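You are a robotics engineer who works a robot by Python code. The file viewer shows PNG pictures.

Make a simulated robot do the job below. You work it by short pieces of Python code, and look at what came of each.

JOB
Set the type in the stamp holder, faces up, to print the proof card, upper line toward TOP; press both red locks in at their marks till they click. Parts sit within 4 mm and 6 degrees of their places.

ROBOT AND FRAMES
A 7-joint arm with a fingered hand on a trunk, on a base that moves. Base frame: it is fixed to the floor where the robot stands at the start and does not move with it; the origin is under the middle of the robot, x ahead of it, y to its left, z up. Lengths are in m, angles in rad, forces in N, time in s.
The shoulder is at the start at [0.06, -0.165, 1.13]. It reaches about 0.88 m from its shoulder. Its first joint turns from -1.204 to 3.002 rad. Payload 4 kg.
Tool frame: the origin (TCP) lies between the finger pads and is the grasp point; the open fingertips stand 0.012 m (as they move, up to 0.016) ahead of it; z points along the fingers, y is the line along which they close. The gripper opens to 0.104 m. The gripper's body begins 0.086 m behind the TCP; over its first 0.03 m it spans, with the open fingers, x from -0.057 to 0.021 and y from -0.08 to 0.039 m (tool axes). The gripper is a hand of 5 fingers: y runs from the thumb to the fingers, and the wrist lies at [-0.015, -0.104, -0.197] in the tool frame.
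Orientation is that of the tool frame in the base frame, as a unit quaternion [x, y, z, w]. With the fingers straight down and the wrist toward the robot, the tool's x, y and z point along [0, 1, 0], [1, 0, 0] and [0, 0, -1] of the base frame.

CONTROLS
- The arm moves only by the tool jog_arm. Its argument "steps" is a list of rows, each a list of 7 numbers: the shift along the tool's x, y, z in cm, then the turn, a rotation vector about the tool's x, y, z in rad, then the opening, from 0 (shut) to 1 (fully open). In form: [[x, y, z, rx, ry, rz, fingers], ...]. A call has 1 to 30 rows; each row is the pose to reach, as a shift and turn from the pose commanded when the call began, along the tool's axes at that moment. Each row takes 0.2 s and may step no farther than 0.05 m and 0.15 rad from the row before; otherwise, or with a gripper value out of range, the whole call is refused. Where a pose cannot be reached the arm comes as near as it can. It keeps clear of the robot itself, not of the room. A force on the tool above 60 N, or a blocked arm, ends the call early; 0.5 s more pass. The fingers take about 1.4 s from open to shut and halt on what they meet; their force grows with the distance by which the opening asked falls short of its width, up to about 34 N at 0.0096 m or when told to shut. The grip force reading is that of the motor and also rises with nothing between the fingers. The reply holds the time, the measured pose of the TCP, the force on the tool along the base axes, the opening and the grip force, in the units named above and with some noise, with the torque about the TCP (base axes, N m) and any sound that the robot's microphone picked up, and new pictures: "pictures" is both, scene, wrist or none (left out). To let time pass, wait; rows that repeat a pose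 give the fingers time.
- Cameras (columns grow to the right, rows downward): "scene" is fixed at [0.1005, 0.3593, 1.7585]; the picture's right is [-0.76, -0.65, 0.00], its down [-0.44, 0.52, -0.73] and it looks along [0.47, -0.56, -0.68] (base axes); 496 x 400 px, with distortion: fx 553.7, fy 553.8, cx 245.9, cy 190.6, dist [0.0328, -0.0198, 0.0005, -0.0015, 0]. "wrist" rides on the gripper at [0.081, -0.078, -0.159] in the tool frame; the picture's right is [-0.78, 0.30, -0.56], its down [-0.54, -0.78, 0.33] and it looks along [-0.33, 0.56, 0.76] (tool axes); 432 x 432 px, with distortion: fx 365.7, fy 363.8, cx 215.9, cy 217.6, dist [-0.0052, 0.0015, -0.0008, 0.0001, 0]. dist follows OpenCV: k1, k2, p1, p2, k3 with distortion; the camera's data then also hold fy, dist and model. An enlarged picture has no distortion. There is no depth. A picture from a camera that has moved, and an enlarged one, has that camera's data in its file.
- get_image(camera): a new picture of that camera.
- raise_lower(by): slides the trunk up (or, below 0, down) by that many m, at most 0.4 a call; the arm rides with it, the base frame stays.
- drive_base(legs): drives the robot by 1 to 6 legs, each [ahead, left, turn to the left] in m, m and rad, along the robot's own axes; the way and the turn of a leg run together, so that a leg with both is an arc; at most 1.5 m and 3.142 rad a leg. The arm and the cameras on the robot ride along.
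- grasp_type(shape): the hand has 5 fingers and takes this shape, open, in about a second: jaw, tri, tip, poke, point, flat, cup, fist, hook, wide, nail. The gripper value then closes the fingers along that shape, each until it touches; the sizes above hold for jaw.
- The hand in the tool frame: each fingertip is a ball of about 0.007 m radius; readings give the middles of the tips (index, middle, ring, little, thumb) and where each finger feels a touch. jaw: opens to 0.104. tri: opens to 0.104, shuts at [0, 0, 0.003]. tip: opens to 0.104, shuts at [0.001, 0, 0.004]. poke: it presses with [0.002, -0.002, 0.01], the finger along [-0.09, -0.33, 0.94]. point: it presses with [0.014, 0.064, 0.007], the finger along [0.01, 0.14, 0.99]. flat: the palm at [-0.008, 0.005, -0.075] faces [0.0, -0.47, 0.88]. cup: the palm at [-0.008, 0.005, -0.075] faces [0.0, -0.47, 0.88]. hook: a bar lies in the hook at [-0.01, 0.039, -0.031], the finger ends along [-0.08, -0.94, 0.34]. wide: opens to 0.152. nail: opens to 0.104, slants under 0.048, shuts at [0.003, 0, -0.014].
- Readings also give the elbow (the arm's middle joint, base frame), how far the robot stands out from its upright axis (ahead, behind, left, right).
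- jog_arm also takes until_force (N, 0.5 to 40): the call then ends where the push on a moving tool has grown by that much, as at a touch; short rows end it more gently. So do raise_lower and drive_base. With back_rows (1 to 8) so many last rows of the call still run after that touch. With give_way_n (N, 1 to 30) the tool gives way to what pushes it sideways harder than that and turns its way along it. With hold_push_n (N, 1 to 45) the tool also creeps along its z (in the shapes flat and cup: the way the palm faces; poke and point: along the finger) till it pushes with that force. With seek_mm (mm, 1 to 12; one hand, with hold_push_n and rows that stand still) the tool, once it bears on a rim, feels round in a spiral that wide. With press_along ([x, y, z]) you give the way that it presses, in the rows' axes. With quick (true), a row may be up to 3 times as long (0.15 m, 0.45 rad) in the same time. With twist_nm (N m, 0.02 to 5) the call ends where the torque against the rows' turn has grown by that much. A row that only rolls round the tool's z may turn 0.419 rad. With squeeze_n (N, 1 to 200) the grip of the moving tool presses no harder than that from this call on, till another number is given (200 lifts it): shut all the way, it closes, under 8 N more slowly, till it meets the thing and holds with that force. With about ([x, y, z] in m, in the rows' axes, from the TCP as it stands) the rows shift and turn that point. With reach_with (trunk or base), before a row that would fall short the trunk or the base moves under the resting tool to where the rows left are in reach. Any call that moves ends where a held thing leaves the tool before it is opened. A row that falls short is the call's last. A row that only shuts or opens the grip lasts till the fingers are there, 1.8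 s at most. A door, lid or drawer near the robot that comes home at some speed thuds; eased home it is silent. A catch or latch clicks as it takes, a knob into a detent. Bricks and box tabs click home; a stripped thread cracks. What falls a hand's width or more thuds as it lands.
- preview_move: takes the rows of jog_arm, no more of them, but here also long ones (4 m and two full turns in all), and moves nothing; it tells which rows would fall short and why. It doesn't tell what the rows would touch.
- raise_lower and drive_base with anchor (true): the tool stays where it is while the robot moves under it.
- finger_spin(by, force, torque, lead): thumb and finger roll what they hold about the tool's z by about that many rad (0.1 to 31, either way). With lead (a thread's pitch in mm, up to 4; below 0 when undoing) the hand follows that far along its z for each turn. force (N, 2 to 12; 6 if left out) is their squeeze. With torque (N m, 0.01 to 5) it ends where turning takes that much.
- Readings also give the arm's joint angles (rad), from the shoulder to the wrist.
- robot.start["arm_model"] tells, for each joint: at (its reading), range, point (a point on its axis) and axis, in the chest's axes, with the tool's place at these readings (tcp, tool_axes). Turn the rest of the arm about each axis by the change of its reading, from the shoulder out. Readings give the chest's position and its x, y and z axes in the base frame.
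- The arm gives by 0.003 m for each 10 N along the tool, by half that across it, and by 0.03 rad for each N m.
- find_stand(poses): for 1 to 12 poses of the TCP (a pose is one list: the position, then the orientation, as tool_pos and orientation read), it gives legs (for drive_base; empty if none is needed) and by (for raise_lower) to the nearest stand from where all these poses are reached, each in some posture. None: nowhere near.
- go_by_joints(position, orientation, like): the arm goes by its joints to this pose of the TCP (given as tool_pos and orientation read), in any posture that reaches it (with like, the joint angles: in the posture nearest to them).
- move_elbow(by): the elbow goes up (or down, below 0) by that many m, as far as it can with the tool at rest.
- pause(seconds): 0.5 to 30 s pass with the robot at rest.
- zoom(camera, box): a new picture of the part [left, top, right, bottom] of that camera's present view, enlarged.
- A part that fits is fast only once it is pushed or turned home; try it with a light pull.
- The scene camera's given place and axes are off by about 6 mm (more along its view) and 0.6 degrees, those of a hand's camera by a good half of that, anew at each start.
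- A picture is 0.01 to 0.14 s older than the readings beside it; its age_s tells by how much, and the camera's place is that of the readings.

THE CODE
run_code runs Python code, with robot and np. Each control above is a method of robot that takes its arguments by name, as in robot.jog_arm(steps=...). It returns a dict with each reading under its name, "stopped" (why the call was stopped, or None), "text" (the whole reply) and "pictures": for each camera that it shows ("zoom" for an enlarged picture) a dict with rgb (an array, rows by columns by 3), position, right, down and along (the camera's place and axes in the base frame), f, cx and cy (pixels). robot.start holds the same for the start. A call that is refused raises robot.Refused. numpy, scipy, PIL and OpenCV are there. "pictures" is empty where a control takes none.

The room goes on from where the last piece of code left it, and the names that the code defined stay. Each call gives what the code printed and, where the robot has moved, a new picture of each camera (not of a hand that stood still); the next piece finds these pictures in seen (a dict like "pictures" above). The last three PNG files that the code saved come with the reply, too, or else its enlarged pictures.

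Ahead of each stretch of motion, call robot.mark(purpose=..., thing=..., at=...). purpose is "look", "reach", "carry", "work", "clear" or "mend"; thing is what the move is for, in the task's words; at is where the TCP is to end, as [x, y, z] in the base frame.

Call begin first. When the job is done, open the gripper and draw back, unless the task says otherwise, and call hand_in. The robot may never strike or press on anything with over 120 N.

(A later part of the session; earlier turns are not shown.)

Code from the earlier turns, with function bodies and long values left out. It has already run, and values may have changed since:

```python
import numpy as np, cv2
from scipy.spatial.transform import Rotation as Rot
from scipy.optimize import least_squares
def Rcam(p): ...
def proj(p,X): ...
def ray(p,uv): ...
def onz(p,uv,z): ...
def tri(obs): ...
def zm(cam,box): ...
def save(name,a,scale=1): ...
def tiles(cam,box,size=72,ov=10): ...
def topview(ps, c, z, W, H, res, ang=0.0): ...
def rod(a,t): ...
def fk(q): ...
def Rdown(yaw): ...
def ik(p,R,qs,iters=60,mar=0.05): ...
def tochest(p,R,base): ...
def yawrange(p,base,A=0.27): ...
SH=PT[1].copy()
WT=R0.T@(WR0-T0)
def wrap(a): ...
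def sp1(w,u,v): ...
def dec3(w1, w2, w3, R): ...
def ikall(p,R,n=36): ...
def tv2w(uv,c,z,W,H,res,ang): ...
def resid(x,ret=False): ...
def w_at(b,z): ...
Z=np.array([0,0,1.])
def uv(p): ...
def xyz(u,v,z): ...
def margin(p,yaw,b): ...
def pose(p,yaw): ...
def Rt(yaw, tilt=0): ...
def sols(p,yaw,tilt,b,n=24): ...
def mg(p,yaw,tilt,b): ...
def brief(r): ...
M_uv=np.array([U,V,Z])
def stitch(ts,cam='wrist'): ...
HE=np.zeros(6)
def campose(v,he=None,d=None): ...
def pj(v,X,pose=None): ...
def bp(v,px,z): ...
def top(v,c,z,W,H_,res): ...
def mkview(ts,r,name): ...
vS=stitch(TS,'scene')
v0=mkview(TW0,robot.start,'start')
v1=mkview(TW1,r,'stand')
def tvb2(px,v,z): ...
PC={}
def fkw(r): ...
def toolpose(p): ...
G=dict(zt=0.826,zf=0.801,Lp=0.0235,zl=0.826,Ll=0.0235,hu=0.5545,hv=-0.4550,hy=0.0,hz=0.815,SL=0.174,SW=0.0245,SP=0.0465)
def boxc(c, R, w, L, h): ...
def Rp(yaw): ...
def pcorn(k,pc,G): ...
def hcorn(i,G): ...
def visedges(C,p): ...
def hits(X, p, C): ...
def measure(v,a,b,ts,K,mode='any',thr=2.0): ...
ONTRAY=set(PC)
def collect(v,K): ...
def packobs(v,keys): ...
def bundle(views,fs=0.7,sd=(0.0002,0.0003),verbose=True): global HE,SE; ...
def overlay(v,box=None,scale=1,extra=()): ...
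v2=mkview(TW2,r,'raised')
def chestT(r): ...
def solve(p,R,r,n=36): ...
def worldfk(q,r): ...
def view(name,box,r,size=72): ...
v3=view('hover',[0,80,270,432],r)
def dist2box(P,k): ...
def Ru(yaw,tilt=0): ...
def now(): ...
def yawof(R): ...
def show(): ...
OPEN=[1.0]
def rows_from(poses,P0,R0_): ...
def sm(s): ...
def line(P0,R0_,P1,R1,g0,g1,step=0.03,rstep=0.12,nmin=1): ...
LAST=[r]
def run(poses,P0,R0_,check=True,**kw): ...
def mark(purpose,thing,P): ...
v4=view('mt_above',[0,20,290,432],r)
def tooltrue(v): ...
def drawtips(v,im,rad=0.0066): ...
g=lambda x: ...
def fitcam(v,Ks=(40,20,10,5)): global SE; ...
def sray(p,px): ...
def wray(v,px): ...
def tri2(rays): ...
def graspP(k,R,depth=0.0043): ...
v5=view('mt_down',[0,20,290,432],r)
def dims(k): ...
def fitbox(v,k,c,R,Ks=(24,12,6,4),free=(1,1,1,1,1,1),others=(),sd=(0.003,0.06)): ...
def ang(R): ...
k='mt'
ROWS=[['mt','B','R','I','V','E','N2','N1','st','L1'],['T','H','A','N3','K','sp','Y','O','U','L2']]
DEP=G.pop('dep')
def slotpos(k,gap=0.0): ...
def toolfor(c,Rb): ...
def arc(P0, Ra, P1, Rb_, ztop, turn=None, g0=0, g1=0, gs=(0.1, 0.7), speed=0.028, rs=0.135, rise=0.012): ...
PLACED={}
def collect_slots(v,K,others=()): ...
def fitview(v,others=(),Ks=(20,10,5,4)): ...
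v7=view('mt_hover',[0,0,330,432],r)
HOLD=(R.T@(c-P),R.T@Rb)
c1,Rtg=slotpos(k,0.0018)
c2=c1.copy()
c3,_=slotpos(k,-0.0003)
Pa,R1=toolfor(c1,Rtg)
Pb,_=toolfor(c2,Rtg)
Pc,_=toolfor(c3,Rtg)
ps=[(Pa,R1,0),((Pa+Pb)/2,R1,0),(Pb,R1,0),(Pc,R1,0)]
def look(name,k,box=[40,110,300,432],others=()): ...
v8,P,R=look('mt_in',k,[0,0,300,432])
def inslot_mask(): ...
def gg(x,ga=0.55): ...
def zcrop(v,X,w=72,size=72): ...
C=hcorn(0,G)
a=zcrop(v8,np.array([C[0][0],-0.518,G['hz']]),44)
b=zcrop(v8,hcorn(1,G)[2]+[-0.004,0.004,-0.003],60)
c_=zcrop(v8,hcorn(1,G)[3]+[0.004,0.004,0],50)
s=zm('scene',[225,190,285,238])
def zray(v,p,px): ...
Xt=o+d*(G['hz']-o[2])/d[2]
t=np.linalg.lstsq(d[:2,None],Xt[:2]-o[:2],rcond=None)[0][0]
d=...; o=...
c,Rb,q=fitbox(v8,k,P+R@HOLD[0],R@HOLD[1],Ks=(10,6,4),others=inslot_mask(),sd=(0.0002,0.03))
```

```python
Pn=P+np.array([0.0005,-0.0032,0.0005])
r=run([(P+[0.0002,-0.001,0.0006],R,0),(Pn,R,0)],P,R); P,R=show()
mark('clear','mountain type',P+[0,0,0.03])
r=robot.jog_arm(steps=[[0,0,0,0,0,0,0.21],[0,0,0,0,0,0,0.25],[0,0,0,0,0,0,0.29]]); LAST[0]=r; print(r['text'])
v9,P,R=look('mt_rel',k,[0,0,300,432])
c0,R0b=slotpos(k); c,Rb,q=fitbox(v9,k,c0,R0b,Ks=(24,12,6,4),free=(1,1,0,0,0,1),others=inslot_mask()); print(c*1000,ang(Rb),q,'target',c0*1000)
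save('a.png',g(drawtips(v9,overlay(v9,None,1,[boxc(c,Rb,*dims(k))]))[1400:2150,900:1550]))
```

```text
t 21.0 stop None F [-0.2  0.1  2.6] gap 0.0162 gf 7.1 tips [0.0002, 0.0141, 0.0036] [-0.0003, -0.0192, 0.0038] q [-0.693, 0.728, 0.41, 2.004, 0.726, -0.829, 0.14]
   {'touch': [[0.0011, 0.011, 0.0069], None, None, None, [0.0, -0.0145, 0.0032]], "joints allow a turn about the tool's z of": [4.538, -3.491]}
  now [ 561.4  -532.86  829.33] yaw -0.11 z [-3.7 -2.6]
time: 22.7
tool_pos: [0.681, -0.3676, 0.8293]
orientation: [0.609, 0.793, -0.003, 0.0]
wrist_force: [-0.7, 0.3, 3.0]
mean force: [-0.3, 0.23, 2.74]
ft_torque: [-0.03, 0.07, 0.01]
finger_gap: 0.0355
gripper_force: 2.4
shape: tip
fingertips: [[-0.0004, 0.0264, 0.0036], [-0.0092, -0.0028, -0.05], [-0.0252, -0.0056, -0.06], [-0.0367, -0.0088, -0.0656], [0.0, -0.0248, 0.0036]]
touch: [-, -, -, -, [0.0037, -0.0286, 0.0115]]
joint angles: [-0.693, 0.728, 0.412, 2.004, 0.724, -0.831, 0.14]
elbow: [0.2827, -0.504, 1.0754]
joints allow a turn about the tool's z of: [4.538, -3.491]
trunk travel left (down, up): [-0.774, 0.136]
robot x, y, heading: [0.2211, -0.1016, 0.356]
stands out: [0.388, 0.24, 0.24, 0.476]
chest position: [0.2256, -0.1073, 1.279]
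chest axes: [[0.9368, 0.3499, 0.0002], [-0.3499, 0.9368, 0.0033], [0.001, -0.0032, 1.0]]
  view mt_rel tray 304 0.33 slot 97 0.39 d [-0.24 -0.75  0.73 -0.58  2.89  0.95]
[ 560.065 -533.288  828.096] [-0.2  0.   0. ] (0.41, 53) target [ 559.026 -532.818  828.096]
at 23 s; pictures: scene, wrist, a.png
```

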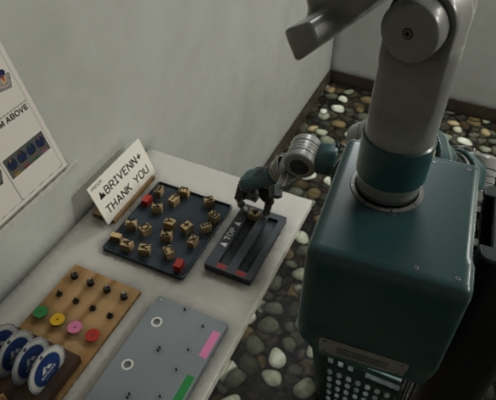

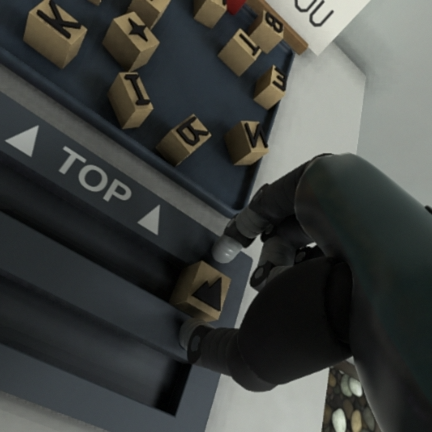

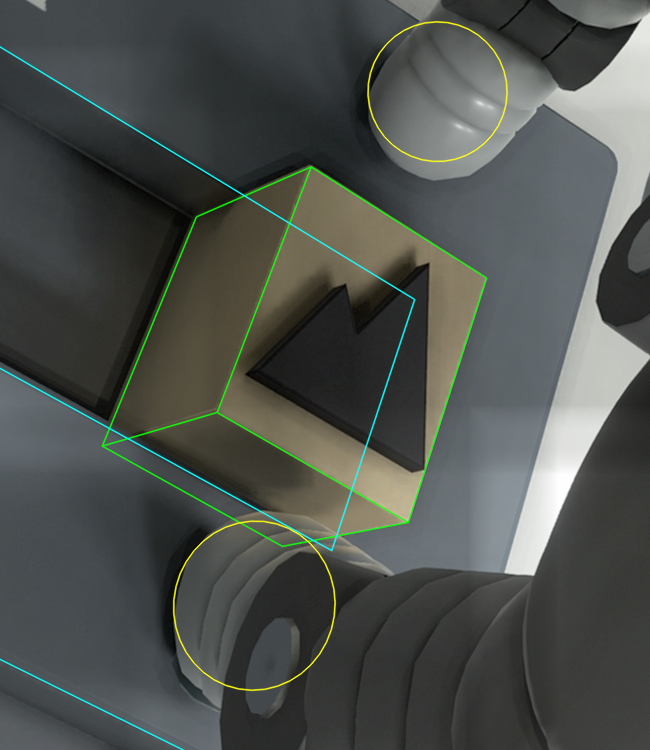

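```python
PLACED['mt']=slotpos('mt')
def wdist(P,R):
    c,C=chestT(LAST[0]); return np.linalg.norm(C.T@(xyz(*P)+M_uv.T@R@WT-c)-SH)
TIP=np.array([0.0004,-0.0016,0.0037])
def graspP(k,R,depth=0.0037): return np.array([*PC[k][:2],(G['zl'] if k[0]=='L' else G['zt'])-depth])-R@TIP
for tl in (0,10,15,20,25):
    R1=Ru(np.degrees(PC['B'][2]),tl); print(tl,wdist(graspP('B',R1),R1))
def boxdist(X,C,glyph=0.0):
    m=C.mean(0); ax=np.array([C[3]-C[0],C[1]-C[0],C[0]-C[4]]); hl=np.linalg.norm(ax,axis=1); ax=ax/hl[:,None]; hl=hl/2
    q=(X-m)@ax.T; d=np.linalg.norm(np.maximum(np.abs(q)-hl,0),axis=1)
    if glyph: d=np.minimum(d,np.linalg.norm(np.maximum(np.abs(q-[0,0,glyph])-(hl-[0.002,0.003,0]),0),axis=1))
    return d
def fingerclear(k,yaw,off,tilt=0,depth=0.0037,dx=0):
    R=Ru(yaw,tilt); c=np.array([*PC[k][:2],G['zt']-depth]); out=[]
    for sg,sl,rad,o in ((1,40,0.0078,off[0]),(-1,35,0.0083,off[1])):
        s=np.linspace(0,0.02,21)[:,None]; X=c+(np.array([dx,sg*(0.012+o),0])+s*np.array([0,sg*np.sin(np.radians(sl)),-np.cos(np.radians(sl))]))@R.T
        d=[(round(float(boxdist(X,pcorn(j,PC[j],G),0 if j in('sp','L1','L2') else 0.0015).min()-rad)*1000,1),j) for j in ONTRAY if j!=k]
        out.append(min(d) if d else (99,''))
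    return out
keep=set(ONTRAY)
for k in ['B','R','I','V','E','N2','N1','st','L1','T','H','A','N3','K','sp','Y','O','U','L2']:
    y=np.degrees(PC[k][2]); y=y+180 if k=='V' else y
    print(k,round(y),[fingerclear(k,y,(o,o),15 if k=='B' else 0) for o in (0.008,0.010,0.013)]); ONTRAY.discard(k)
ONTRAY|=keep
```

```text
0 0.698814635452706
10 0.6738100271694705
15 0.662652436613169
20 0.652572825162772
25 0.6437002163150587
B 102 [[(1.7, 'L1'), (40.7, 'E')], [(0.8, 'L1'), (41.1, 'E')], [(-0.3, 'L1'), (41.7, 'E')]]
R 163 [[(18.3, 'I'), (14.1, 'N2')], [(19.0, 'I'), (12.8, 'N2')], [(20.1, 'I'), (11.0, 'N2')]]
I 51 [[(6.5, 'st'), (40.2, 'st')], [(5.8, 'st'), (42.1, 'st')], [(4.7, 'st'), (45.0, 'st')]]
V 20 [[(-1.1, 'A'), (6.7, 'U')], [(-2.6, 'A'), (5.1, 'U')], [(-4.9, 'A'), (2.7, 'U')]]
E 9 [[(13.6, 'T'), (21.9, 'N2')], [(13.9, 'T'), (20.3, 'N2')], [(14.7, 'T'), (18.1, 'N2')]]
N2 42 [[(38.9, 'T'), (83.8, 'T')], [(37.4, 'T'), (85.7, 'T')], [(35.3, 'T'), (88.5, 'T')]]
N1 17 [[(9.8, 'O'), (14.5, 'st')], [(8.5, 'O'), (13.5, 'st')], [(6.5, 'O'), (12.0, 'st')]]
st 73 [[(16.2, 'Y'), (30.7, 'Y')], [(16.2, 'Y'), (32.1, 'Y')], [(16.3, 'Y'), (34.2, 'Y')]]
L1 90 [[(17.1, 'N3'), (26.4, 'N3')], [(17.9, 'N3'), (28.0, 'N3')], [(19.0, 'N3'), (30.4, 'N3')]]
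T -95 [[(42.5, 'N3'), (5.2, 'N3')], [(44.5, 'N3'), (4.3, 'N3')], [(47.4, 'N3'), (3.0, 'N3')]]
H 23 [[(23.8, 'sp'), (0.4, 'O')], [(23.3, 'sp'), (-0.8, 'O')], [(22.8, 'sp'), (-2.7, 'O')]]
A 8 [[(0.6, 'sp'), (33.1, 'O')], [(0.6, 'sp'), (33.1, 'O')], [(0.7, 'sp'), (33.3, 'O')]]
N3 22 [[(50.7, 'O'), (29.8, 'Y')], [(51.0, 'O'), (29.5, 'Y')], [(51.5, 'O'), (29.2, 'Y')]]
K -91 [[(56.6, 'Y'), (21.3, 'U')], [(56.6, 'Y'), (20.0, 'U')], [(56.6, 'Y'), (18.1, 'U')]]
sp 7 [[(60.1, 'O'), (28.5, 'O')], [(61.8, 'O'), (27.6, 'O')], [(64.4, 'O'), (26.2, 'O')]]
Y 0 [[(23.3, 'O'), (50.4, 'O')], [(22.5, 'O'), (52.0, 'O')], [(21.4, 'O'), (54.5, 'O')]]
O 68 [[(70.6, 'U'), (73.1, 'U')], [(71.0, 'U'), (73.6, 'U')], [(71.6, 'U'), (74.3, 'U')]]
U 143 [[(2.5, 'L2'), (43.2, 'L2')], [(1.3, 'L2'), (45.2, 'L2')], [(-0.6, 'L2'), (48.2, 'L2')]]
L2 96 [[(99, ''), (99, '')], [(99, ''), (99, '')], [(99, ''), (99, '')]]
at 23 s; pictures: none, as the robot has not moved
```

```python
def cur():
    P,R=now(); return P,R
k='B'; R1=Ru(np.degrees(PC[k][2]),25); P1=graspP(k,R1); Ph=P1+[0,0,0.018]
P0,Rr=cur(); mark('reach','B type',P1)
ps=arc(P0,Rr,Ph,R1,0.862,g0=0.29,g1=0.29); print(len(ps))
r=run(ps,P0,Rr); show()
def lookpick(name,k,box=[20,40,300,432]):
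    v=view(name,box,LAST[0]); fitview(v); P,R=tooltrue(v)
    Rk=Rp(PC[k][2]); c=np.array([*PC[k][:2],G['zt']])
    for i,nm in ((0,'index'),(4,'thumb')):
        X=P+R@(np.array(LAST[0]['fingertips'][i])+[0.0003,-0.0009,0]); print('  ',nm,'in piece frame',(Rk.T@(X-c)*1000).round(1))
    print('   yaw err',round(np.degrees(wrap(2*(np.radians(yawof(R))-PC[k][2]))/2),2))
    return v,P,R
if r:
    v10,P,R=lookpick('B_above',k); save('a.png',g(drawtips(v10,overlay(v10))[1200:2200,700:1700]),0.7)
```

```text
18
t 26.7 stop None F [-0.4 -0.8  0. ] gap 0.0317 gf 0.1 tips [-0.0005, 0.0221, 0.0039] [0.0001, -0.0226, 0.0029] q [0.696, 0.756, -0.393, 0.721, 1.595, -1.422, -2.311]
   {"joints allow a turn about the tool's z of": [1.396, -1.047]}
  now [ 809.29 -507.62  844.08] yaw 102.36 z [410.1  84. ]
  view B_above tray 376 0.48 slot 0  d [-1.52 -0.69 -1.8  -0.7   2.33  1.7 ]
   index in piece frame [ 0.1 20.4 12.5]
   thumb in piece frame [ -0.8 -24.3  13.4]
   yaw err 0.09
at 27 s; pictures: scene, wrist, a.png
```

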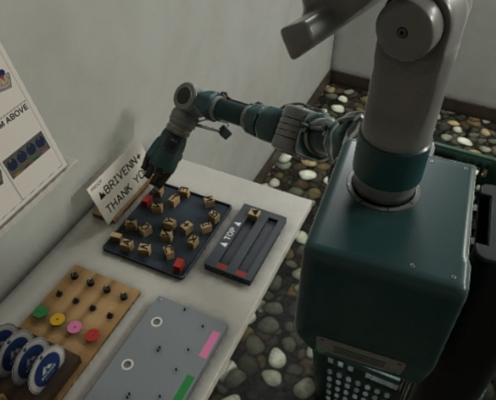

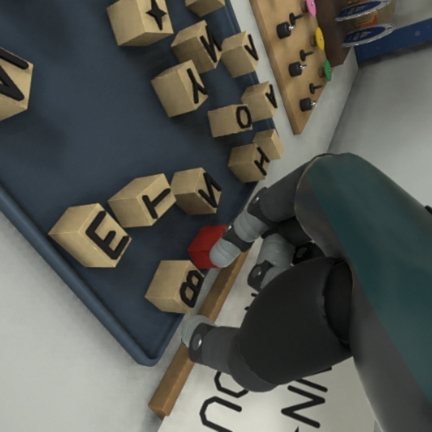

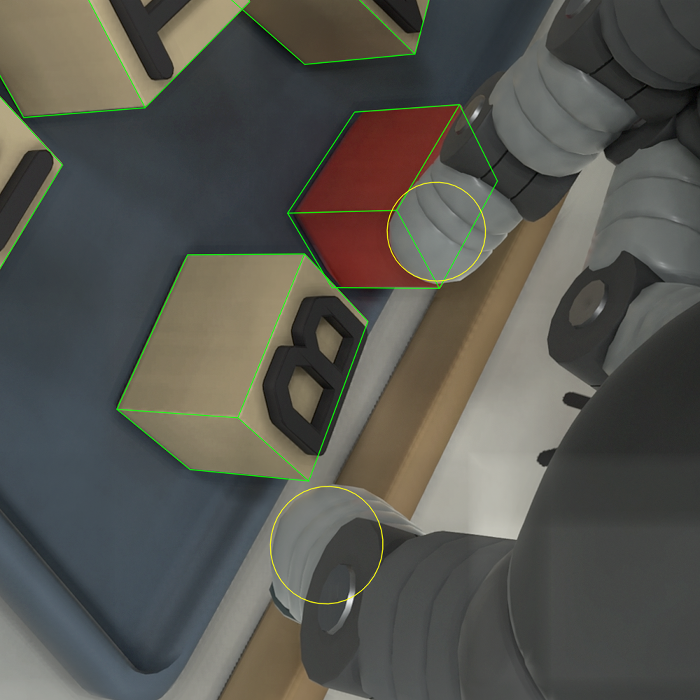

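```python
def descend_grip(k,P,R,R1,dy=0.0,depth=0.0037,op=None):
    op=OPEN[0] if op is None else op
    P1=graspP(k,R1,depth)+R1[:,1]*dy; Pm=P1.copy(); Pm[2]=P1[2]+min(0.011,0.7*(P[2]-P1[2]))
    ps=[(Pm,R1,op)]+line(Pm,R1,P1,R1,op,op,step=0.004)
    r=run(ps,P,R,until_force=4)
    return r
def grip(k):
    global HOLD
    r=robot.jog_arm(steps=[[0,0,0,0,0,0,0.0]],squeeze_n=7); OPEN[0]=0; LAST[0]=r
    print('grip gap',r['finger_gap'],r['gripper_force'],'F',r.get('mean force'),'tips',r['fingertips'][0],r['fingertips'][4],'touch',r.get('touch'))
    ONTRAY.discard(k); v=view(k+'_held',[0,20,300,432],r); fitview(v); P,R=tooltrue(v)
    c,Rb,q=fitbox(v,k,np.array([*PC[k][:2],G['zl'] if k[0]=='L' else G['zt']]),Rp(PC[k][2]),Ks=(30,16,8,4),free=(1,1,0,0,0,1),others=[pcorn(j,PC[j],G) for j in ONTRAY])
    c,Rb,q=fitbox(v,k,c,Rb,Ks=(8,4),sd=(0.0004,0.03),others=[pcorn(j,PC[j],G) for j in ONTRAY])
    HOLD=(R.T@(c-P),R.T@Rb); print('  piece',c*1000,ang(Rb),q,'was',PC[k][:2]*1000,round(np.degrees(PC[k][2]),1),'inhand',HOLD[0]*1000)
    save('a.png',g(drawtips(v,overlay(v,None,1,[boxc(c,Rb,*dims(k))]))[1250:2150,750:1650]),0.7)
    return v,P,R
r=descend_grip(k,P,R,R1,dy=-0.0012); show()
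if r and not r['stopped']: v11,P,R=grip(k)
```

```text
t 28.2 stop None F [ 0.4  0.1 -0.2] gap 0.0317 gf 0.0 tips [-0.0005, 0.0221, 0.0039] [0.0001, -0.0226, 0.0029] q [0.709, 0.724, -0.393, 0.648, 1.588, -1.405, -2.368]
   {"joints allow a turn about the tool's z of": [1.396, -0.873]}
  now [ 809.75 -505.16  825.92] yaw 102.46 z [416.   89.4]
grip gap 0.0209 6.9 F [-0.18, -0.21, -0.18] tips [-0.0008, 0.0162, 0.004] [-0.0007, -0.0181, 0.0029] touch [[0.0003, 0.011, 0.0042], None, None, None, [0.0008, -0.0134, 0.0029]]
  view B_held tray 360 0.48 slot 0  d [-0.76 -1.33 -0.92 -1.28  1.97 -0.79]
  piece [ 809.831 -507.041  825.971] [103.7    1.32  -0.25] (0.28, 67) was [ 809.239 -507.17 ] 102.4 inhand [-1.078 -0.705 -0.611]
at 29 s; pictures: scene, wrist, a.png
```

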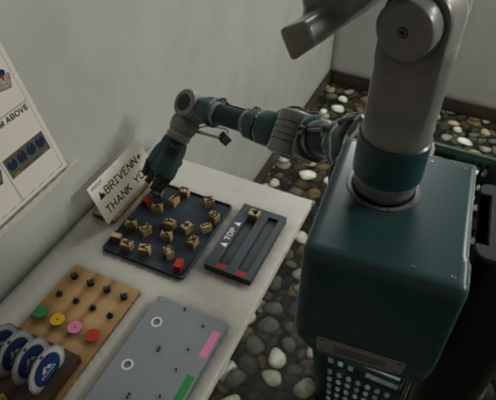

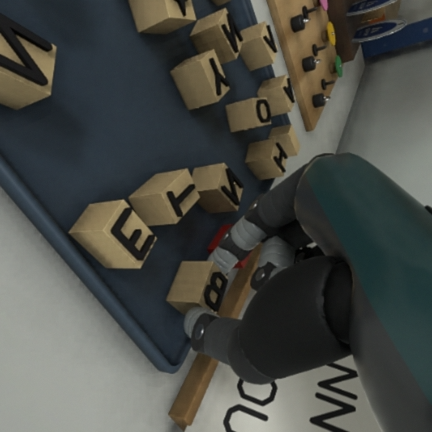

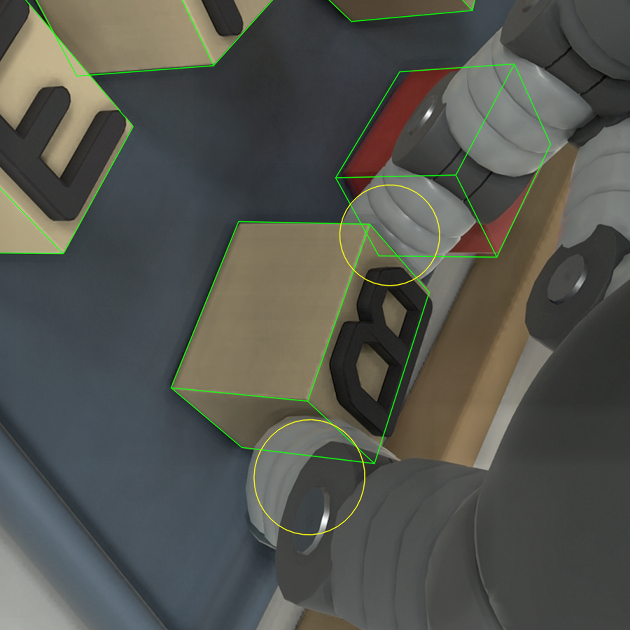

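```python
UOFF=0.00025
NAMES={'mt':'mountain type','st':'star type','sp':'blank spacer','L1':'upper red lock','L2':'lower red lock','N1':'N type','N2':'N type','N3':'N type'}
nm=lambda k:NAMES.get(k,k+' type')
def placedboxes(): return [boxc(c,Rb,*dims(j)) for j,(c,Rb) in PLACED.items()]
FLIP=[False]
def tgt(k,gap,h):
    c,Rg=slotpos(k,gap); c=c+Rg[:,1]*UOFF; c[2]+=h
    if FLIP[0]: Rg=Rg@rod(Z,np.pi)
    return c,Rg
def hoverlook(k,tag='hover'):
    global HOLD
    v=view(k+'_'+tag,[0,0,310,432],LAST[0]); P,R=tooltrue(v); held=boxc(P+R@HOLD[0],R@HOLD[1],*dims(k))
    fitview(v,[held]+placedboxes()); P,R=tooltrue(v)
    c,Rb,q=fitbox(v,k,P+R@HOLD[0],R@HOLD[1],Ks=(16,8,4),sd=(0.0004,0.03),others=inslot_mask())
    HOLD=(R.T@(c-P),R.T@Rb); ct,Rg=tgt(k,0,0)
    print('  piece-target',((c-ct)*1000).round(2),'yaw,lean',ang(Rb)-ang(Rg),q,'inhand',HOLD[0]*1000)
    save('a.png',g(overlay(v,None,1,[boxc(c,Rb,*dims(k))]+placedboxes())[1250:2150,750:1650]),0.7)
    return v,P,R
def carry(k,P,R,turn=None,gap=0.003,h=0.003):
    ct,Rg=tgt(k,gap,DEP+h); P1,R1=toolfor(ct,Rg); mark('carry',nm(k),P1-[0,0,0.011])
    ps=arc(P,R,P1,R1,max(P[2]+0.034,P1[2]+0.018),turn=turn)
    r=run(ps,P,R)
    if r is None: return None
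    return hoverlook(k)
out=carry(k,P,R)
if out: v12,P,R=out
```

```text
t 33.7 stop None F [ 0.8 -0.4 -0.1] gap 0.0208 gf 6.8 tips [-0.0008, 0.0162, 0.004] [-0.0007, -0.0181, 0.0029] q [-0.52, 0.407, 0.248, 2.192, -0.028, -1.136, 0.079]
   {'touch': [[-0.0003, 0.0114, 0.0041], None, None, None, [-0.0002, -0.0118, 0.0034]], "joints allow a turn about the tool's z of": [0.698, -4.538]}
  view B_hover tray 227 0.51 slot 120 0.53 d [-0.82 -1.52 -0.61  0.81  0.51  0.95]
  piece-target [-0.9   3.16 12.26] yaw,lean [-0.26  1.53 -0.47] (0.32, 47) inhand [-1.256  0.06   0.561]
at 34 s; pictures: scene, wrist, a.png
```

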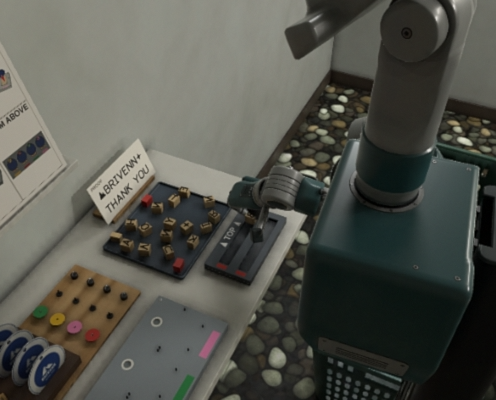

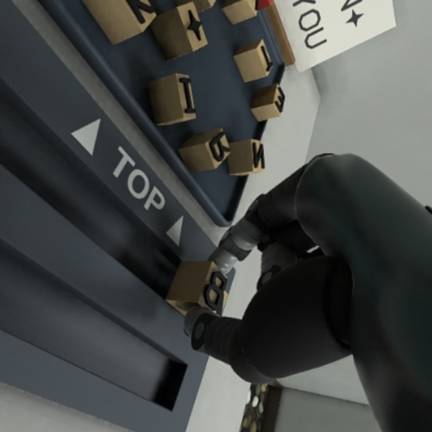

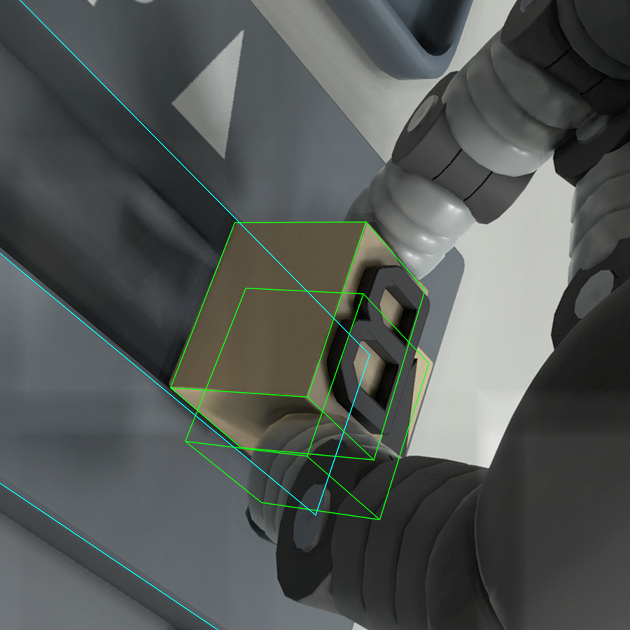

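```python
def fitbox(v,k,c,R,Ks=(24,12,6,4),free=(1,1,1,1,1,1),others=(),sd=(0.003,0.06),sdz=None):
    p,_=campose(v); dm=dims(k); free=np.array(free,bool); c0=c.copy(); R00=R.copy(); x=np.zeros(6); SD=np.repeat(sd,3).astype(float)
    if sdz: SD[2]=sdz
    def mk(x): return boxc(c0+x[:3],Rot.from_rotvec(x[3:]).as_matrix()@R00,*dm)
    for K in Ks:
        C=mk(x); o=[]
        for (i,j),inner in visedges(C,p):
            ts=np.linspace(0.08,0.92,14); X=C[i]+ts[:,None]*(C[j]-C[i]); ok=np.ones(len(ts),bool)
            for C2 in others: ok&=~hits(X,p,C2)
            for t,m,n in measure(v,C[i],C[j],ts[ok],K,'both' if inner else 'one',1.0): o.append((i,j,t,m,n))
        if len(o)<8: return c,R,(9,len(o))
        i,j,t,m,n=[np.array(a) for a in zip(*o)]
        def f(y):
            xx=np.zeros(6); xx[free]=y; C=mk(xx); X=C[i]+t[:,None]*(C[j]-C[i]); fs=max(0.8,K/6)
            e=((pj(v,X)-m)*n).sum(1)/fs
            return np.r_[np.sign(e)*np.sqrt(np.log1p(e*e))*0.5,y/SD[free]]
        s=least_squares(f,x[free],x_scale=0.001); x[free]=s.x
    C=mk(x); e=((pj(v,C[i]+t[:,None]*(C[j]-C[i]))-m)*n).sum(1)
    global DBG; DBG={(int(a),int(b)):e[(i==a)&(j==b)].round(1) for a,b in set(zip(i,j))}
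    return c0+x[:3],Rot.from_rotvec(x[3:]).as_matrix()@R00,(round(float(np.median(np.abs(e))),2),int((np.abs(e)<1.2).sum()))
P1_,R1_=tooltrue(v11)
c,Rb,q=fitbox(v11,k,np.array([*PC[k][:2],G['zt']]),Rp(PC[k][2]),Ks=(30,16,8,5),sd=(0.003,0.02),sdz=0.00005,others=[pcorn(j,PC[j],G) for j in ONTRAY]); print(c*1000,ang(Rb),q,DBG)
H0=(R1_.T@(c-P1_),R1_.T@Rb); print(H0[0]*1000)
c,Rb,q=fitbox(v12,k,P+R@H0[0],R@H0[1],Ks=(16,8,5),sd=(0.002,0.03),sdz=0.00005,others=inslot_mask()); ct,Rg=tgt(k,0,0)
print(((c-ct)*1000).round(2),ang(Rb)-ang(Rg),q,R.T@(c-P)*1000,DBG)
save('a.png',gg(overlay(v12,None,1,[boxc(c,Rb,*dims(k))])[1500:1980,940:1420],0.6),2)
```

```text
[ 809.609 -507.217  826.215] [103.55   0.98  -0.2 ] (0.58, 69) {(0, 1): array([ 0.1,  0. , -0.2,  0.1,  0.1, -0.1, -0.3, -0.1, -0.2, -0.6, -0.2, -0.3, -0.5, -0.7]), (7, 4): array([-1.1, -1. , -0.9, -0.9, -0.8, -0.7, -0.7, -0.6, -0.5, -0.4, -0.4, -0.3, -0.2, -0.2]), (1, 2): array([-0.4, -0.3, -0.4, -0.5, -0.4,  2.4,  2.1, -0.6,  1.8]), (0, 4): array([-1.3, -1.1, -0.8, -0.5, -0.3,  0. ,  0. ,  0.1,  0.5,  0.9,  1.4,  1.5,  1.5,  1.9]), (1, 5): array([-0.1,  0.1, -0. ,  0.1,  0.3,  0.5,  0.6,  0.8,  0.9,  1. ,  1.2,  1.4,  1.6,  1.9]), (3, 7): array([-0.]), (3, 0): array([-1.4,  0.1,  0.4]), (2, 3): array([2.2]), (4, 5): array([1.3, 1.2, 1.1, 0.9, 0.8, 0.7, 0.7, 0.7, 0.7, 0.6, 0.6, 0.5, 0.4, 0.2])}
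[-0.95  -0.829 -0.939]
[-1.81  4.7  13.49] [-0.03  0.24 -0.24] (0.33, 45) [-0.416 -0.904 -1.188] {(0, 1): array([-0.2, -0.2,  1.3, -0.2, -0. , -0. ,  0. , -0. ,  0. ,  0. , -0.1]), (7, 4): array([-0.2, -0.2, -0.2, -0.2, -0.3, -0.3, -0.3, -0.3, -0.3, -0.3, -0.2, -0.3, -0.3, -0.4]), (1, 2): array([-0.8,  0.3]), (0, 4): array([-3.6, -3. , -2.5, -2.6, -1.2, -0.6,  0. ,  0.3,  0.4,  0.2,  0.4,  0.7]), (1, 5): array([0.3, 1. , 1.2, 1.5, 2. , 2.1, 2.4, 3. , 3.3, 3.3, 3.3, 3.5, 3.9]), (3, 7): array([1.2]), (4, 5): array([1. , 0.8, 0.6, 0.6, 0.3, 0.4, 0.3, 0.2, 0.3, 0.1])}
at 34 s; pictures: a.png
```

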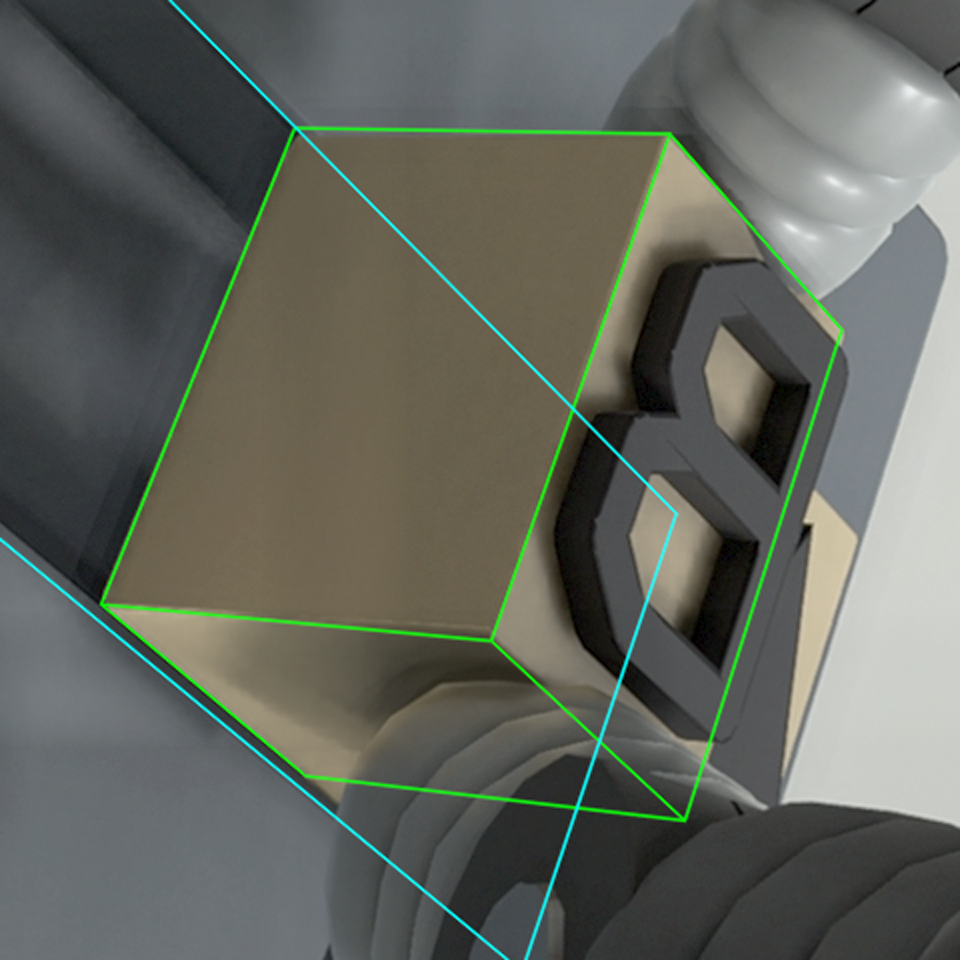

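```python
def fitbox(v,k,c,R,Ks=(24,12,6,4),free=(1,1,1,1,1,1),others=(),sd=(0.003,0.06),sdz=None):
    p,_=campose(v); dm=dims(k); free=np.array(free,bool); c0=c.copy(); R00=R.copy(); x=np.zeros(6); SD=np.repeat(sd,3).astype(float)
    if sdz: SD[2]=sdz
    def mk(x): return boxc(c0+x[:3],Rot.from_rotvec(x[3:]).as_matrix()@R00,*dm)
    for K in Ks:
        C=mk(x); o=[]
        for (i,j),inner in visedges(C,p):
            ts=np.linspace(0.08,0.92,14); X=C[i]+ts[:,None]*(C[j]-C[i]); ok=np.ones(len(ts),bool)
            for C2 in others: ok&=~hits(X,p,C2)
            for t,m,n in measure(v,C[i],C[j],ts[ok],K,'both' if inner else 'one',1.0): o.append((i,j,t,m,n))
        if len(o)<8: return c,R,(9,len(o))
        i,j,t,m,n=[np.array(a) for a in zip(*o)]
        def f(y):
            xx=np.zeros(6); xx[free]=y; C=mk(xx); X=C[i]+t[:,None]*(C[j]-C[i]); fs=max(1.5,K/5)
            e=((pj(v,X)-m)*n).sum(1)/fs
            return np.r_[np.sign(e)*np.sqrt(np.log1p(e*e))*1.0,y/SD[free]]
        s=least_squares(f,x[free],x_scale=0.001); x[free]=s.x
    C=mk(x); e=((pj(v,C[i]+t[:,None]*(C[j]-C[i]))-m)*n).sum(1)
    global DBG; DBG={(int(a),int(b)):e[(i==a)&(j==b)].round(1) for a,b in set(zip(i,j))}
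    return c0+x[:3],Rot.from_rotvec(x[3:]).as_matrix()@R00,(round(float(np.median(np.abs(e))),2),int((np.abs(e)<1.2).sum()))
c,Rb,q=fitbox(v12,k,P+R@H0[0],R@H0[1],Ks=(16,8,6,6),sd=(0.002,0.04),sdz=0.0001,others=inslot_mask())
print(((c-ct)*1000).round(2),ang(Rb)-ang(Rg),q,R.T@(c-P)*1000,'foot',((c-Rb[:,2]*dims(k)[2]-ct)*1000)[:2])
HOLD=(R.T@(c-P),R.T@Rb)
def tiplow(R):  # lowest finger point below my TCP
    return max((R@np.array(a))[2]*-1+0.0084 for a in ([0.0003,0.017,0.0038],[0.0003,-0.02,0.0034]))
def insert(k,P,R,gap=0.0018,over=0.0003,du=0.0,minh=0.0008):
    c0=P+R@HOLD[0]; ct,Rg=tgt(k,0,0); Pf,R1=toolfor(ct,Rg)
    h=max(minh,G['hz']+0.0006+tiplow(R1)-Pf[2]); hn=c0[2]-ct[2]
    pts=[tgt(k,gap,max(DEP+0.0018,hn-0.0008)),tgt(k,gap,DEP-0.0005),tgt(k,gap,DEP-0.003),tgt(k,gap*0.8,(DEP-0.003+h)/2),tgt(k,gap*0.3,h+0.0003),tgt(k,-over,h)]
    ps=[(toolfor(c+[du,0,0],Rg)[0],R1,0) for c,Rg in pts]; print('  release height',round(h*1000,1))
    r=run(ps,P,R,until_force=3); print('   touch',r.get('touch'))
    return inlook(k)
def inlook(k):
    v=view(k+'_in',[0,0,310,432],LAST[0]); P,R=tooltrue(v); held=boxc(P+R@HOLD[0],R@HOLD[1],*dims(k))
    fitview(v,[held]+placedboxes()); P,R=tooltrue(v)
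    c,Rb,q=fitbox(v,k,P+R@HOLD[0],R@HOLD[1],Ks=(16,8,6),sd=(0.002,0.04),sdz=0.0001,others=inslot_mask()); ct,Rg=tgt(k,0,0)
    print('  piece-target',((c-ct)*1000).round(2),'yaw,lean',ang(Rb)-ang(Rg),q,'inhand',R.T@(c-P)*1000)
    save('a.png',g(overlay(v,None,1,[boxc(c,Rb,*dims(k))]+placedboxes())[1250:2150,750:1650]),0.7)
    return v,P,R,c-ct
v13,P,R,off=insert(k,P,R)
```

```text
[-1.7   4.58 13.43] [-0.39  0.67 -0.  ] (0.7, 43) [-0.491 -0.786 -1.085] foot [-1.939  4.585]
  release height 3.1
t 35.8 stop None F [-2.4  1.2  1.3] gap 0.0206 gf 7.2 tips [-0.0008, 0.0162, 0.004] [-0.0007, -0.0181, 0.0029] q [-0.518, 0.401, 0.246, 2.154, -0.037, -1.089, 0.082]
   {'touch': [[-0.0004, 0.0106, 0.0041], None, None, None, [-0.0004, -0.0126, 0.0029]], "joints allow a turn about the tool's z of": [0.698, -4.538]}
   touch [[-0.0004, 0.0106, 0.0041], None, None, None, [-0.0004, -0.0126, 0.0029]]
  view B_in tray 219 0.53 slot 118 0.77 d [-1.63  0.54 -0.13  3.16  1.4  -0.53]
  piece-target [0.58 0.16 3.57] yaw,lean [-0.42  0.81 -1.93] (0.18, 17) inhand [-0.477 -1.202 -1.085]
at 36 s; pictures: scene, wrist, a.png
```

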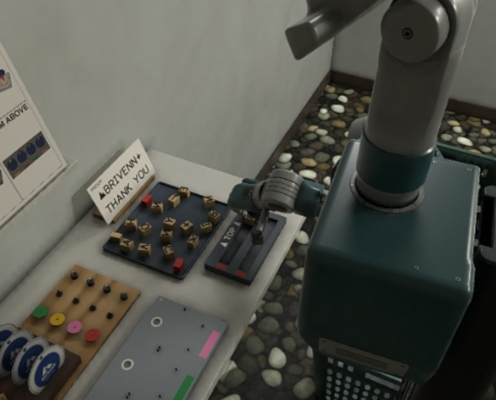

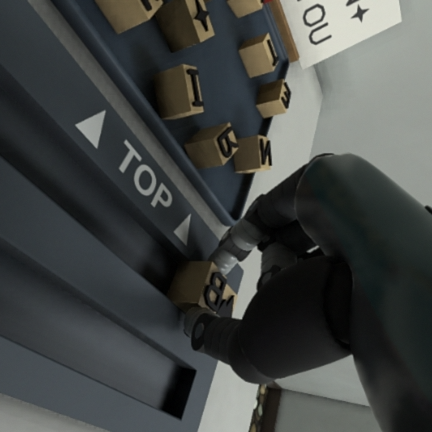

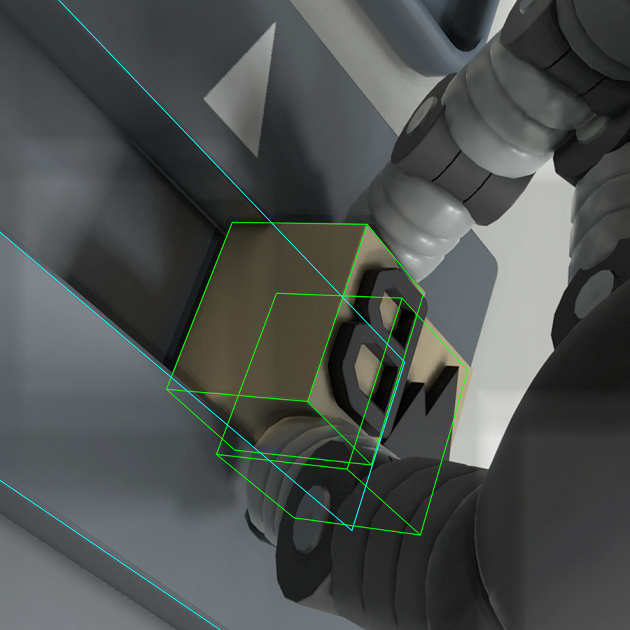

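```python
def release_and_reach(k,k2,P,R,yaw2,tilt2=0,op=0.29,oprel=0.28,hov=0.018,turn=None,shift=(0,0,0)):
    PLACED[k]=tuple(a for a in slotpos(k)); PLACED[k]=(PLACED[k][0]+[UOFF,0,0],PLACED[k][1])
    mark('clear',nm(k),P+[0,0,0.02])
    Ps=P+np.array(shift)
    r=run([(Ps,R,oprel)],P,R,check=False)
    return reach(k2,Ps,R,yaw2,tilt2,op,hov,turn)
def reach(k2,P,R,yaw2,tilt2=0,op=0.29,hov=0.018,turn=None):
    R1=Ru(yaw2,tilt2); P1=graspP(k2,R1); mark('reach',nm(k2),P1)
    ps=arc(P,R,P1+[0,0,hov],R1,0.858,g0=OPEN[0],g1=op,turn=turn)
    r=run(ps,P,R)
    if r is None: return None
    v,P,R=lookpick(k2+'_above',k2,[0,0,310,432])
    save('a.png',g(drawtips(v,overlay(v,None,1,placedboxes()))[1100:2400,500:1800]),0.5)
    return v,P,R,R1
out=release_and_reach('B','R',P,R,np.degrees(PC['R'][2]),op=0.32)
if out: v14,P,R,R1=out
save('b.png',g(zm('scene',[225,190,285,238])['rgb']))
```

```text
t 37.3 stop None F [-0.1 -0.2 -0.2] gap 0.0287 gf 0.0 tips [-0.0002, 0.0206, 0.0034] [0.0005, -0.0221, 0.0028] q [-0.517, 0.401, 0.246, 2.152, -0.038, -1.087, 0.082]
   {'mean force': [-0.71, 0.33, 0.08], "joints allow a turn about the tool's z of": [0.698, -4.538]}
t 43.2 stop None F [-0.1 -0.1  0.3] gap 0.0324 gf 0.0 tips [0.0007, 0.0232, 0.0038] [0.0006, -0.024, 0.0036] q [0.733, 0.927, -0.937, 1.204, 1.503, -1.878, -2.564]
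   {"joints allow a turn about the tool's z of": [2.094, -0.698]}
  view R_above tray 134 0.32 slot 143 0.8 d [-1.03 -2.71  0.48 -0.84  1.07  2.  ]
   index in piece frame [-3.2 22.7 13.1]
   thumb in piece frame [ -3.  -24.5  13.3]
   yaw err 0.14
at 43 s; pictures: scene, wrist, a.png, b.png
```

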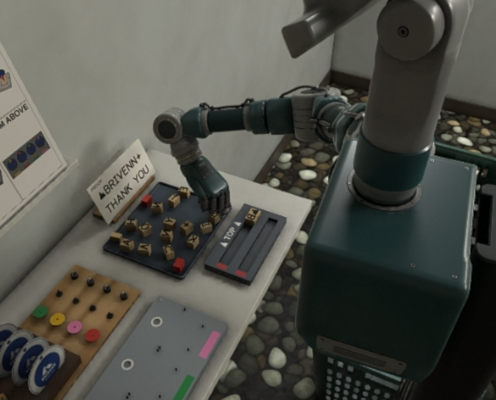

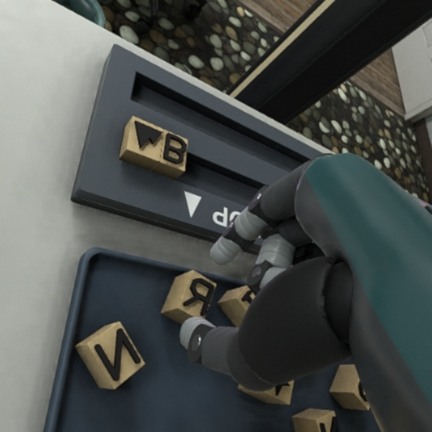

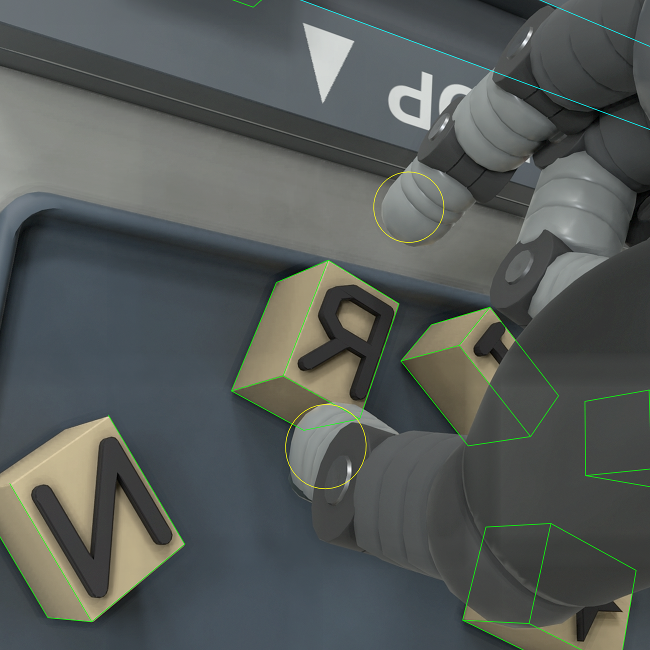

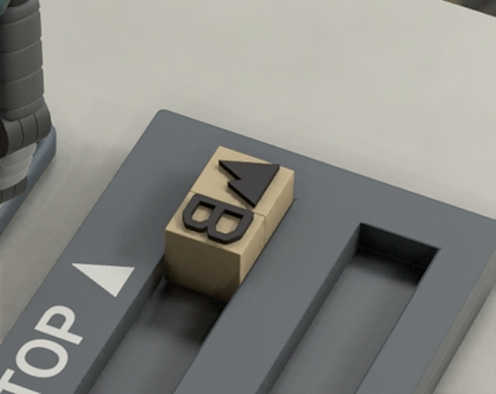

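```python
def cam2tool(he):
    v=v14; p,Rc=campose(v,he,np.zeros(6)); return v['Rt'].T@(p-v['tcp']),v['Rt'].T@Rc.T
HEold=HE.copy(); Gold=dict(G); PCold={a:b.copy() for a,b in PC.items()}
VS=[v0,v1,v2,v3,v4,v5,v7,v10,v12,v14]
bundle(VS,sd=(0.0005,0.001))
for v in VS:
    if v in (v0,v1,v2): v['slots']=(0,1); collect(v,4)
    else: fitview(v,placedboxes(),Ks=(5,4))
bundle(VS,sd=(0.0005,0.001))
to,Ro=cam2tool(HEold); tn,Rn=cam2tool(HE)
conv=lambda X: Rn@(Ro.T@(X-to))+tn
print('tip',conv(TIP)*1000,'shift',(conv(np.zeros(3)))*1000)
print({k:(np.round((PC[k]-PCold[k])*1000,2)) for k in ('R','I','V','T','L1','sp')})
```

```text
HE [-1.515 -2.31   1.701 -2.896  0.606 -2.099] +- [0.602 0.36  0.692 0.738 0.474 0.837]
{'zt': ((825.59), (0.93)), 'zf': ((804.87), (0.94)), 'Lp': ((23.92), (0.02)), 'zl': ((825.07), (0.94)), 'Ll': ((23.86), (0.05)), 'hu': ((536.33), (0.25)), 'hv': ((-454.53), (0.26)), 'hy': ((4.86), (1.08)), 'hz': ((816.83), (0.94)), 'SL': ((173.88), (0.16)), 'SW': ((25.33), (0.03)), 'SP': ((45.91), (0.04))}
start 866 med px 0.19 d [ 0.137  0.114 -0.004  0.084  0.041 -0.417]
stand 753 med px 0.17 d [-0.15  -0.241 -0.084 -0.754  1.195 -2.092]
raised 766 med px 0.16 d [ 0.363 -0.087  0.139 -0.614 -0.017 -0.133]
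hover 615 med px 0.18 d [ 0.998 -0.138  0.082 -1.055  0.211  0.922]
mt_above 436 med px 0.27 d [-0.043  0.626  0.227  0.842 -0.242 -0.717]
mt_down 348 med px 0.27 d [-0.103 -0.256  0.102 -0.697 -0.089  0.4  ]
mt_hover 442 med px 0.31 d [-0.531  0.157 -0.508 -0.174 -0.474 -0.293]
B_above 376 med px 0.44 d [-0.435  0.561 -1.025 -0.47   1.061  0.98 ]
B_hover 347 med px 0.34 d [-0.719 -0.558  0.167  0.161  0.221  0.446]
R_above 277 med px 0.43 d [ 0.502 -0.221  0.924 -0.562  1.053  0.833]
Traceback (most recent call last):
  File "code40", line 8, in <module>
    if v in (v0,v1,v2): v['slots']=(0,1); collect(v,4)
       ^^^^^^^^^^^^^^^
ValueError: The truth value of an array with more than one element is ambiguous. Use a.any() or a.all()
at 43 s; pictures: none, as the robot has not moved
```

```python
for k_ in PLACED: PLACED[k_]=(slotpos(k_)[0]+[UOFF,0,0],slotpos(k_)[1])
for i,v in enumerate(VS):
    if i<3: v['slots']=(0,1); collect(v,4)
    else: fitview(v,placedboxes(),Ks=(5,4))
bundle(VS,sd=(0.0005,0.001),verbose=False)
print(HE*1000,{a:round(float(b)*1000,2) for a,b in G.items()})
to,Ro=cam2tool(HEold); tn,Rn=cam2tool(HE)
conv=lambda X: Rn@(Ro.T@(X-to))+tn
print('tip',conv(TIP)*1000,'shift',(conv(np.zeros(3)))*1000)
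print({k:(np.round((PC[k]-PCold[k])*1000,2)) for k in ('R','I','V','T','L1','sp')})
print(sum(PC[k][3] for k in ROWS[0]),sum(PC[k][3] for k in ROWS[1]),{k:round(float(PC[k][3]*1000),2) for k in PC})
for k_ in PLACED:
    PLACED[k_]=(slotpos(k_)[0]+[UOFF,0,0],slotpos(k_)[1])
    c,Rb,q=fitbox(v14,k_,*PLACED[k_],Ks=(16,8,6),free=(1,1,0,0,0,1),others=inslot_mask()); print(k_,(c-PLACED[k_][0])*1000,ang(Rb),q)
```

```text
view hover tray 637 0.18 slot 13 1.18 d [ 1.   -0.11  0.13 -1.2   0.4   0.86]
  view mt_above tray 431 0.26 slot 0  d [-0.04  0.63  0.23  0.84 -0.2  -0.73]
  view mt_down tray 350 0.27 slot 0  d [-0.11 -0.25  0.11 -0.77 -0.08  0.38]
  view mt_hover tray 343 0.33 slot 96 0.2 d [-0.55  0.17 -0.48 -0.32 -0.38 -0.35]
  view B_above tray 379 0.45 slot 0  d [-0.44  0.56 -1.03 -0.5   1.23  0.93]
  view B_hover tray 228 0.42 slot 124 0.47 d [-0.73 -0.54  0.39 -1.21  1.23  0.65]
  view R_above tray 134 0.31 slot 116 0.61 d [ 0.44 -0.2   0.83 -0.1  -0.88  0.55]
[-1.572 -2.316  1.798 -3.106  0.61  -2.575] {'zt': 825.48, 'zf': 804.76, 'Lp': 23.92, 'zl': 824.97, 'Ll': 23.87, 'hu': 536.38, 'hv': -454.63, 'hy': 5.34, 'hz': 816.61, 'SL': 173.89, 'SW': 25.37, 'SP': 45.99}
tip [ 1.426 -0.878  5.053] shift [1.026 0.722 1.353]
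{'R': array([ 0.64,  1.51,  1.71, -0.04]), 'I': array([ 0.62,  1.44,  0.96, -0.02]), 'V': array([ 0.4 ,  1.35,  0.18, -0.03]), 'T': array([ 0.46,  1.61,  1.86, -0.08]), 'L1': array([ 0.31,  1.62,  1.4 , -0.05]), 'sp': array([0.38, 1.46, 3.71, 0.1 ])}
0.1710890480191857 0.17192810367682002 {'sp': 13.47, 'H': 18.15, 'L1': 15.85, 'B': 16.87, 'A': 18.86, 'O': 18.69, 'N3': 17.7, 'T': 16.52, 'E': 15.82, 'V': 18.52, 'N1': 17.82, 'Y': 18.33, 'mt': 20.37, 'st': 18.93, 'U': 17.52, 'L2': 15.92, 'K': 16.78, 'I': 11.91, 'R': 17.26, 'N2': 17.75}
mt [-1.223  0.434  0.   ] [0.42 0.   0.  ] (0.63, 70)
B [-1.237  0.763  0.   ] [0.1 0.  0. ] (0.63, 37)
at 43 s; pictures: none, as the robot has not moved
```

```python
TIP=conv(TIP); TOFF=conv(np.array([0.0003,-0.0009,0.0]))
fitview(v9,placedboxes())
vS2=stitch(tiles('scene',[195,165,300,290],size=67),'scene'); vS2['name']='scene2'; vS2['tray']=set(); 
print(fitcam(vS,(12,8,5,4)))
for dz in (0,-0.0005,-0.001,-0.0015,-0.002):
    o=[]
    for v in (v9,v14,vS2):
        c0=PLACED['mt'][0]+[0,0,dz]; c,Rb,q=fitbox(v,'mt',c0,PLACED['mt'][1],Ks=(16,8,6),free=(1,1,0,0,0,1),others=inslot_mask()+([] if v is v9 else [boxc(*PLACED['B'],*dims('B'))])); o.append((((c-PLACED['mt'][0])*1000)[:2].round(2),q))
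    print(dz,o)
save('a.png',g(overlay(v14,(650,550,1300,1200),1,placedboxes())),1.4)
```

```text
view mt_rel tray 305 0.33 slot 97 0.27 d [-0.01 -0.38  0.99 -0.81  2.36  0.35]
(np.float64(1.9859158117323183), 227)
0 [(array([ 0.88, -0.39]), (0.75, 45)), (array([-1.22,  0.37]), (0.27, 56)), (array([6.56, 6.91]), (0.38, 41))]
-0.0005 [(array([ 1.04, -0.7 ]), (0.89, 42)), (array([-1.6,  0.5]), (0.38, 56)), (array([0., 0.]), (9, 5))]
-0.001 [(array([ 1.3 , -0.93]), (1.23, 30)), (array([-1.98,  0.64]), (0.42, 56)), (array([0., 0.]), (9, 4))]
-0.0015 [(array([ 1.48, -1.19]), (1.32, 26)), (array([-2.35,  0.77]), (0.47, 49)), (array([0., 0.]), (9, 4))]
-0.002 [(array([ 1.61, -1.58]), (0.74, 38)), (array([-2.72,  0.9 ]), (0.49, 40)), (array([0., 0.]), (9, 7))]
at 43 s; pictures: a.png
```

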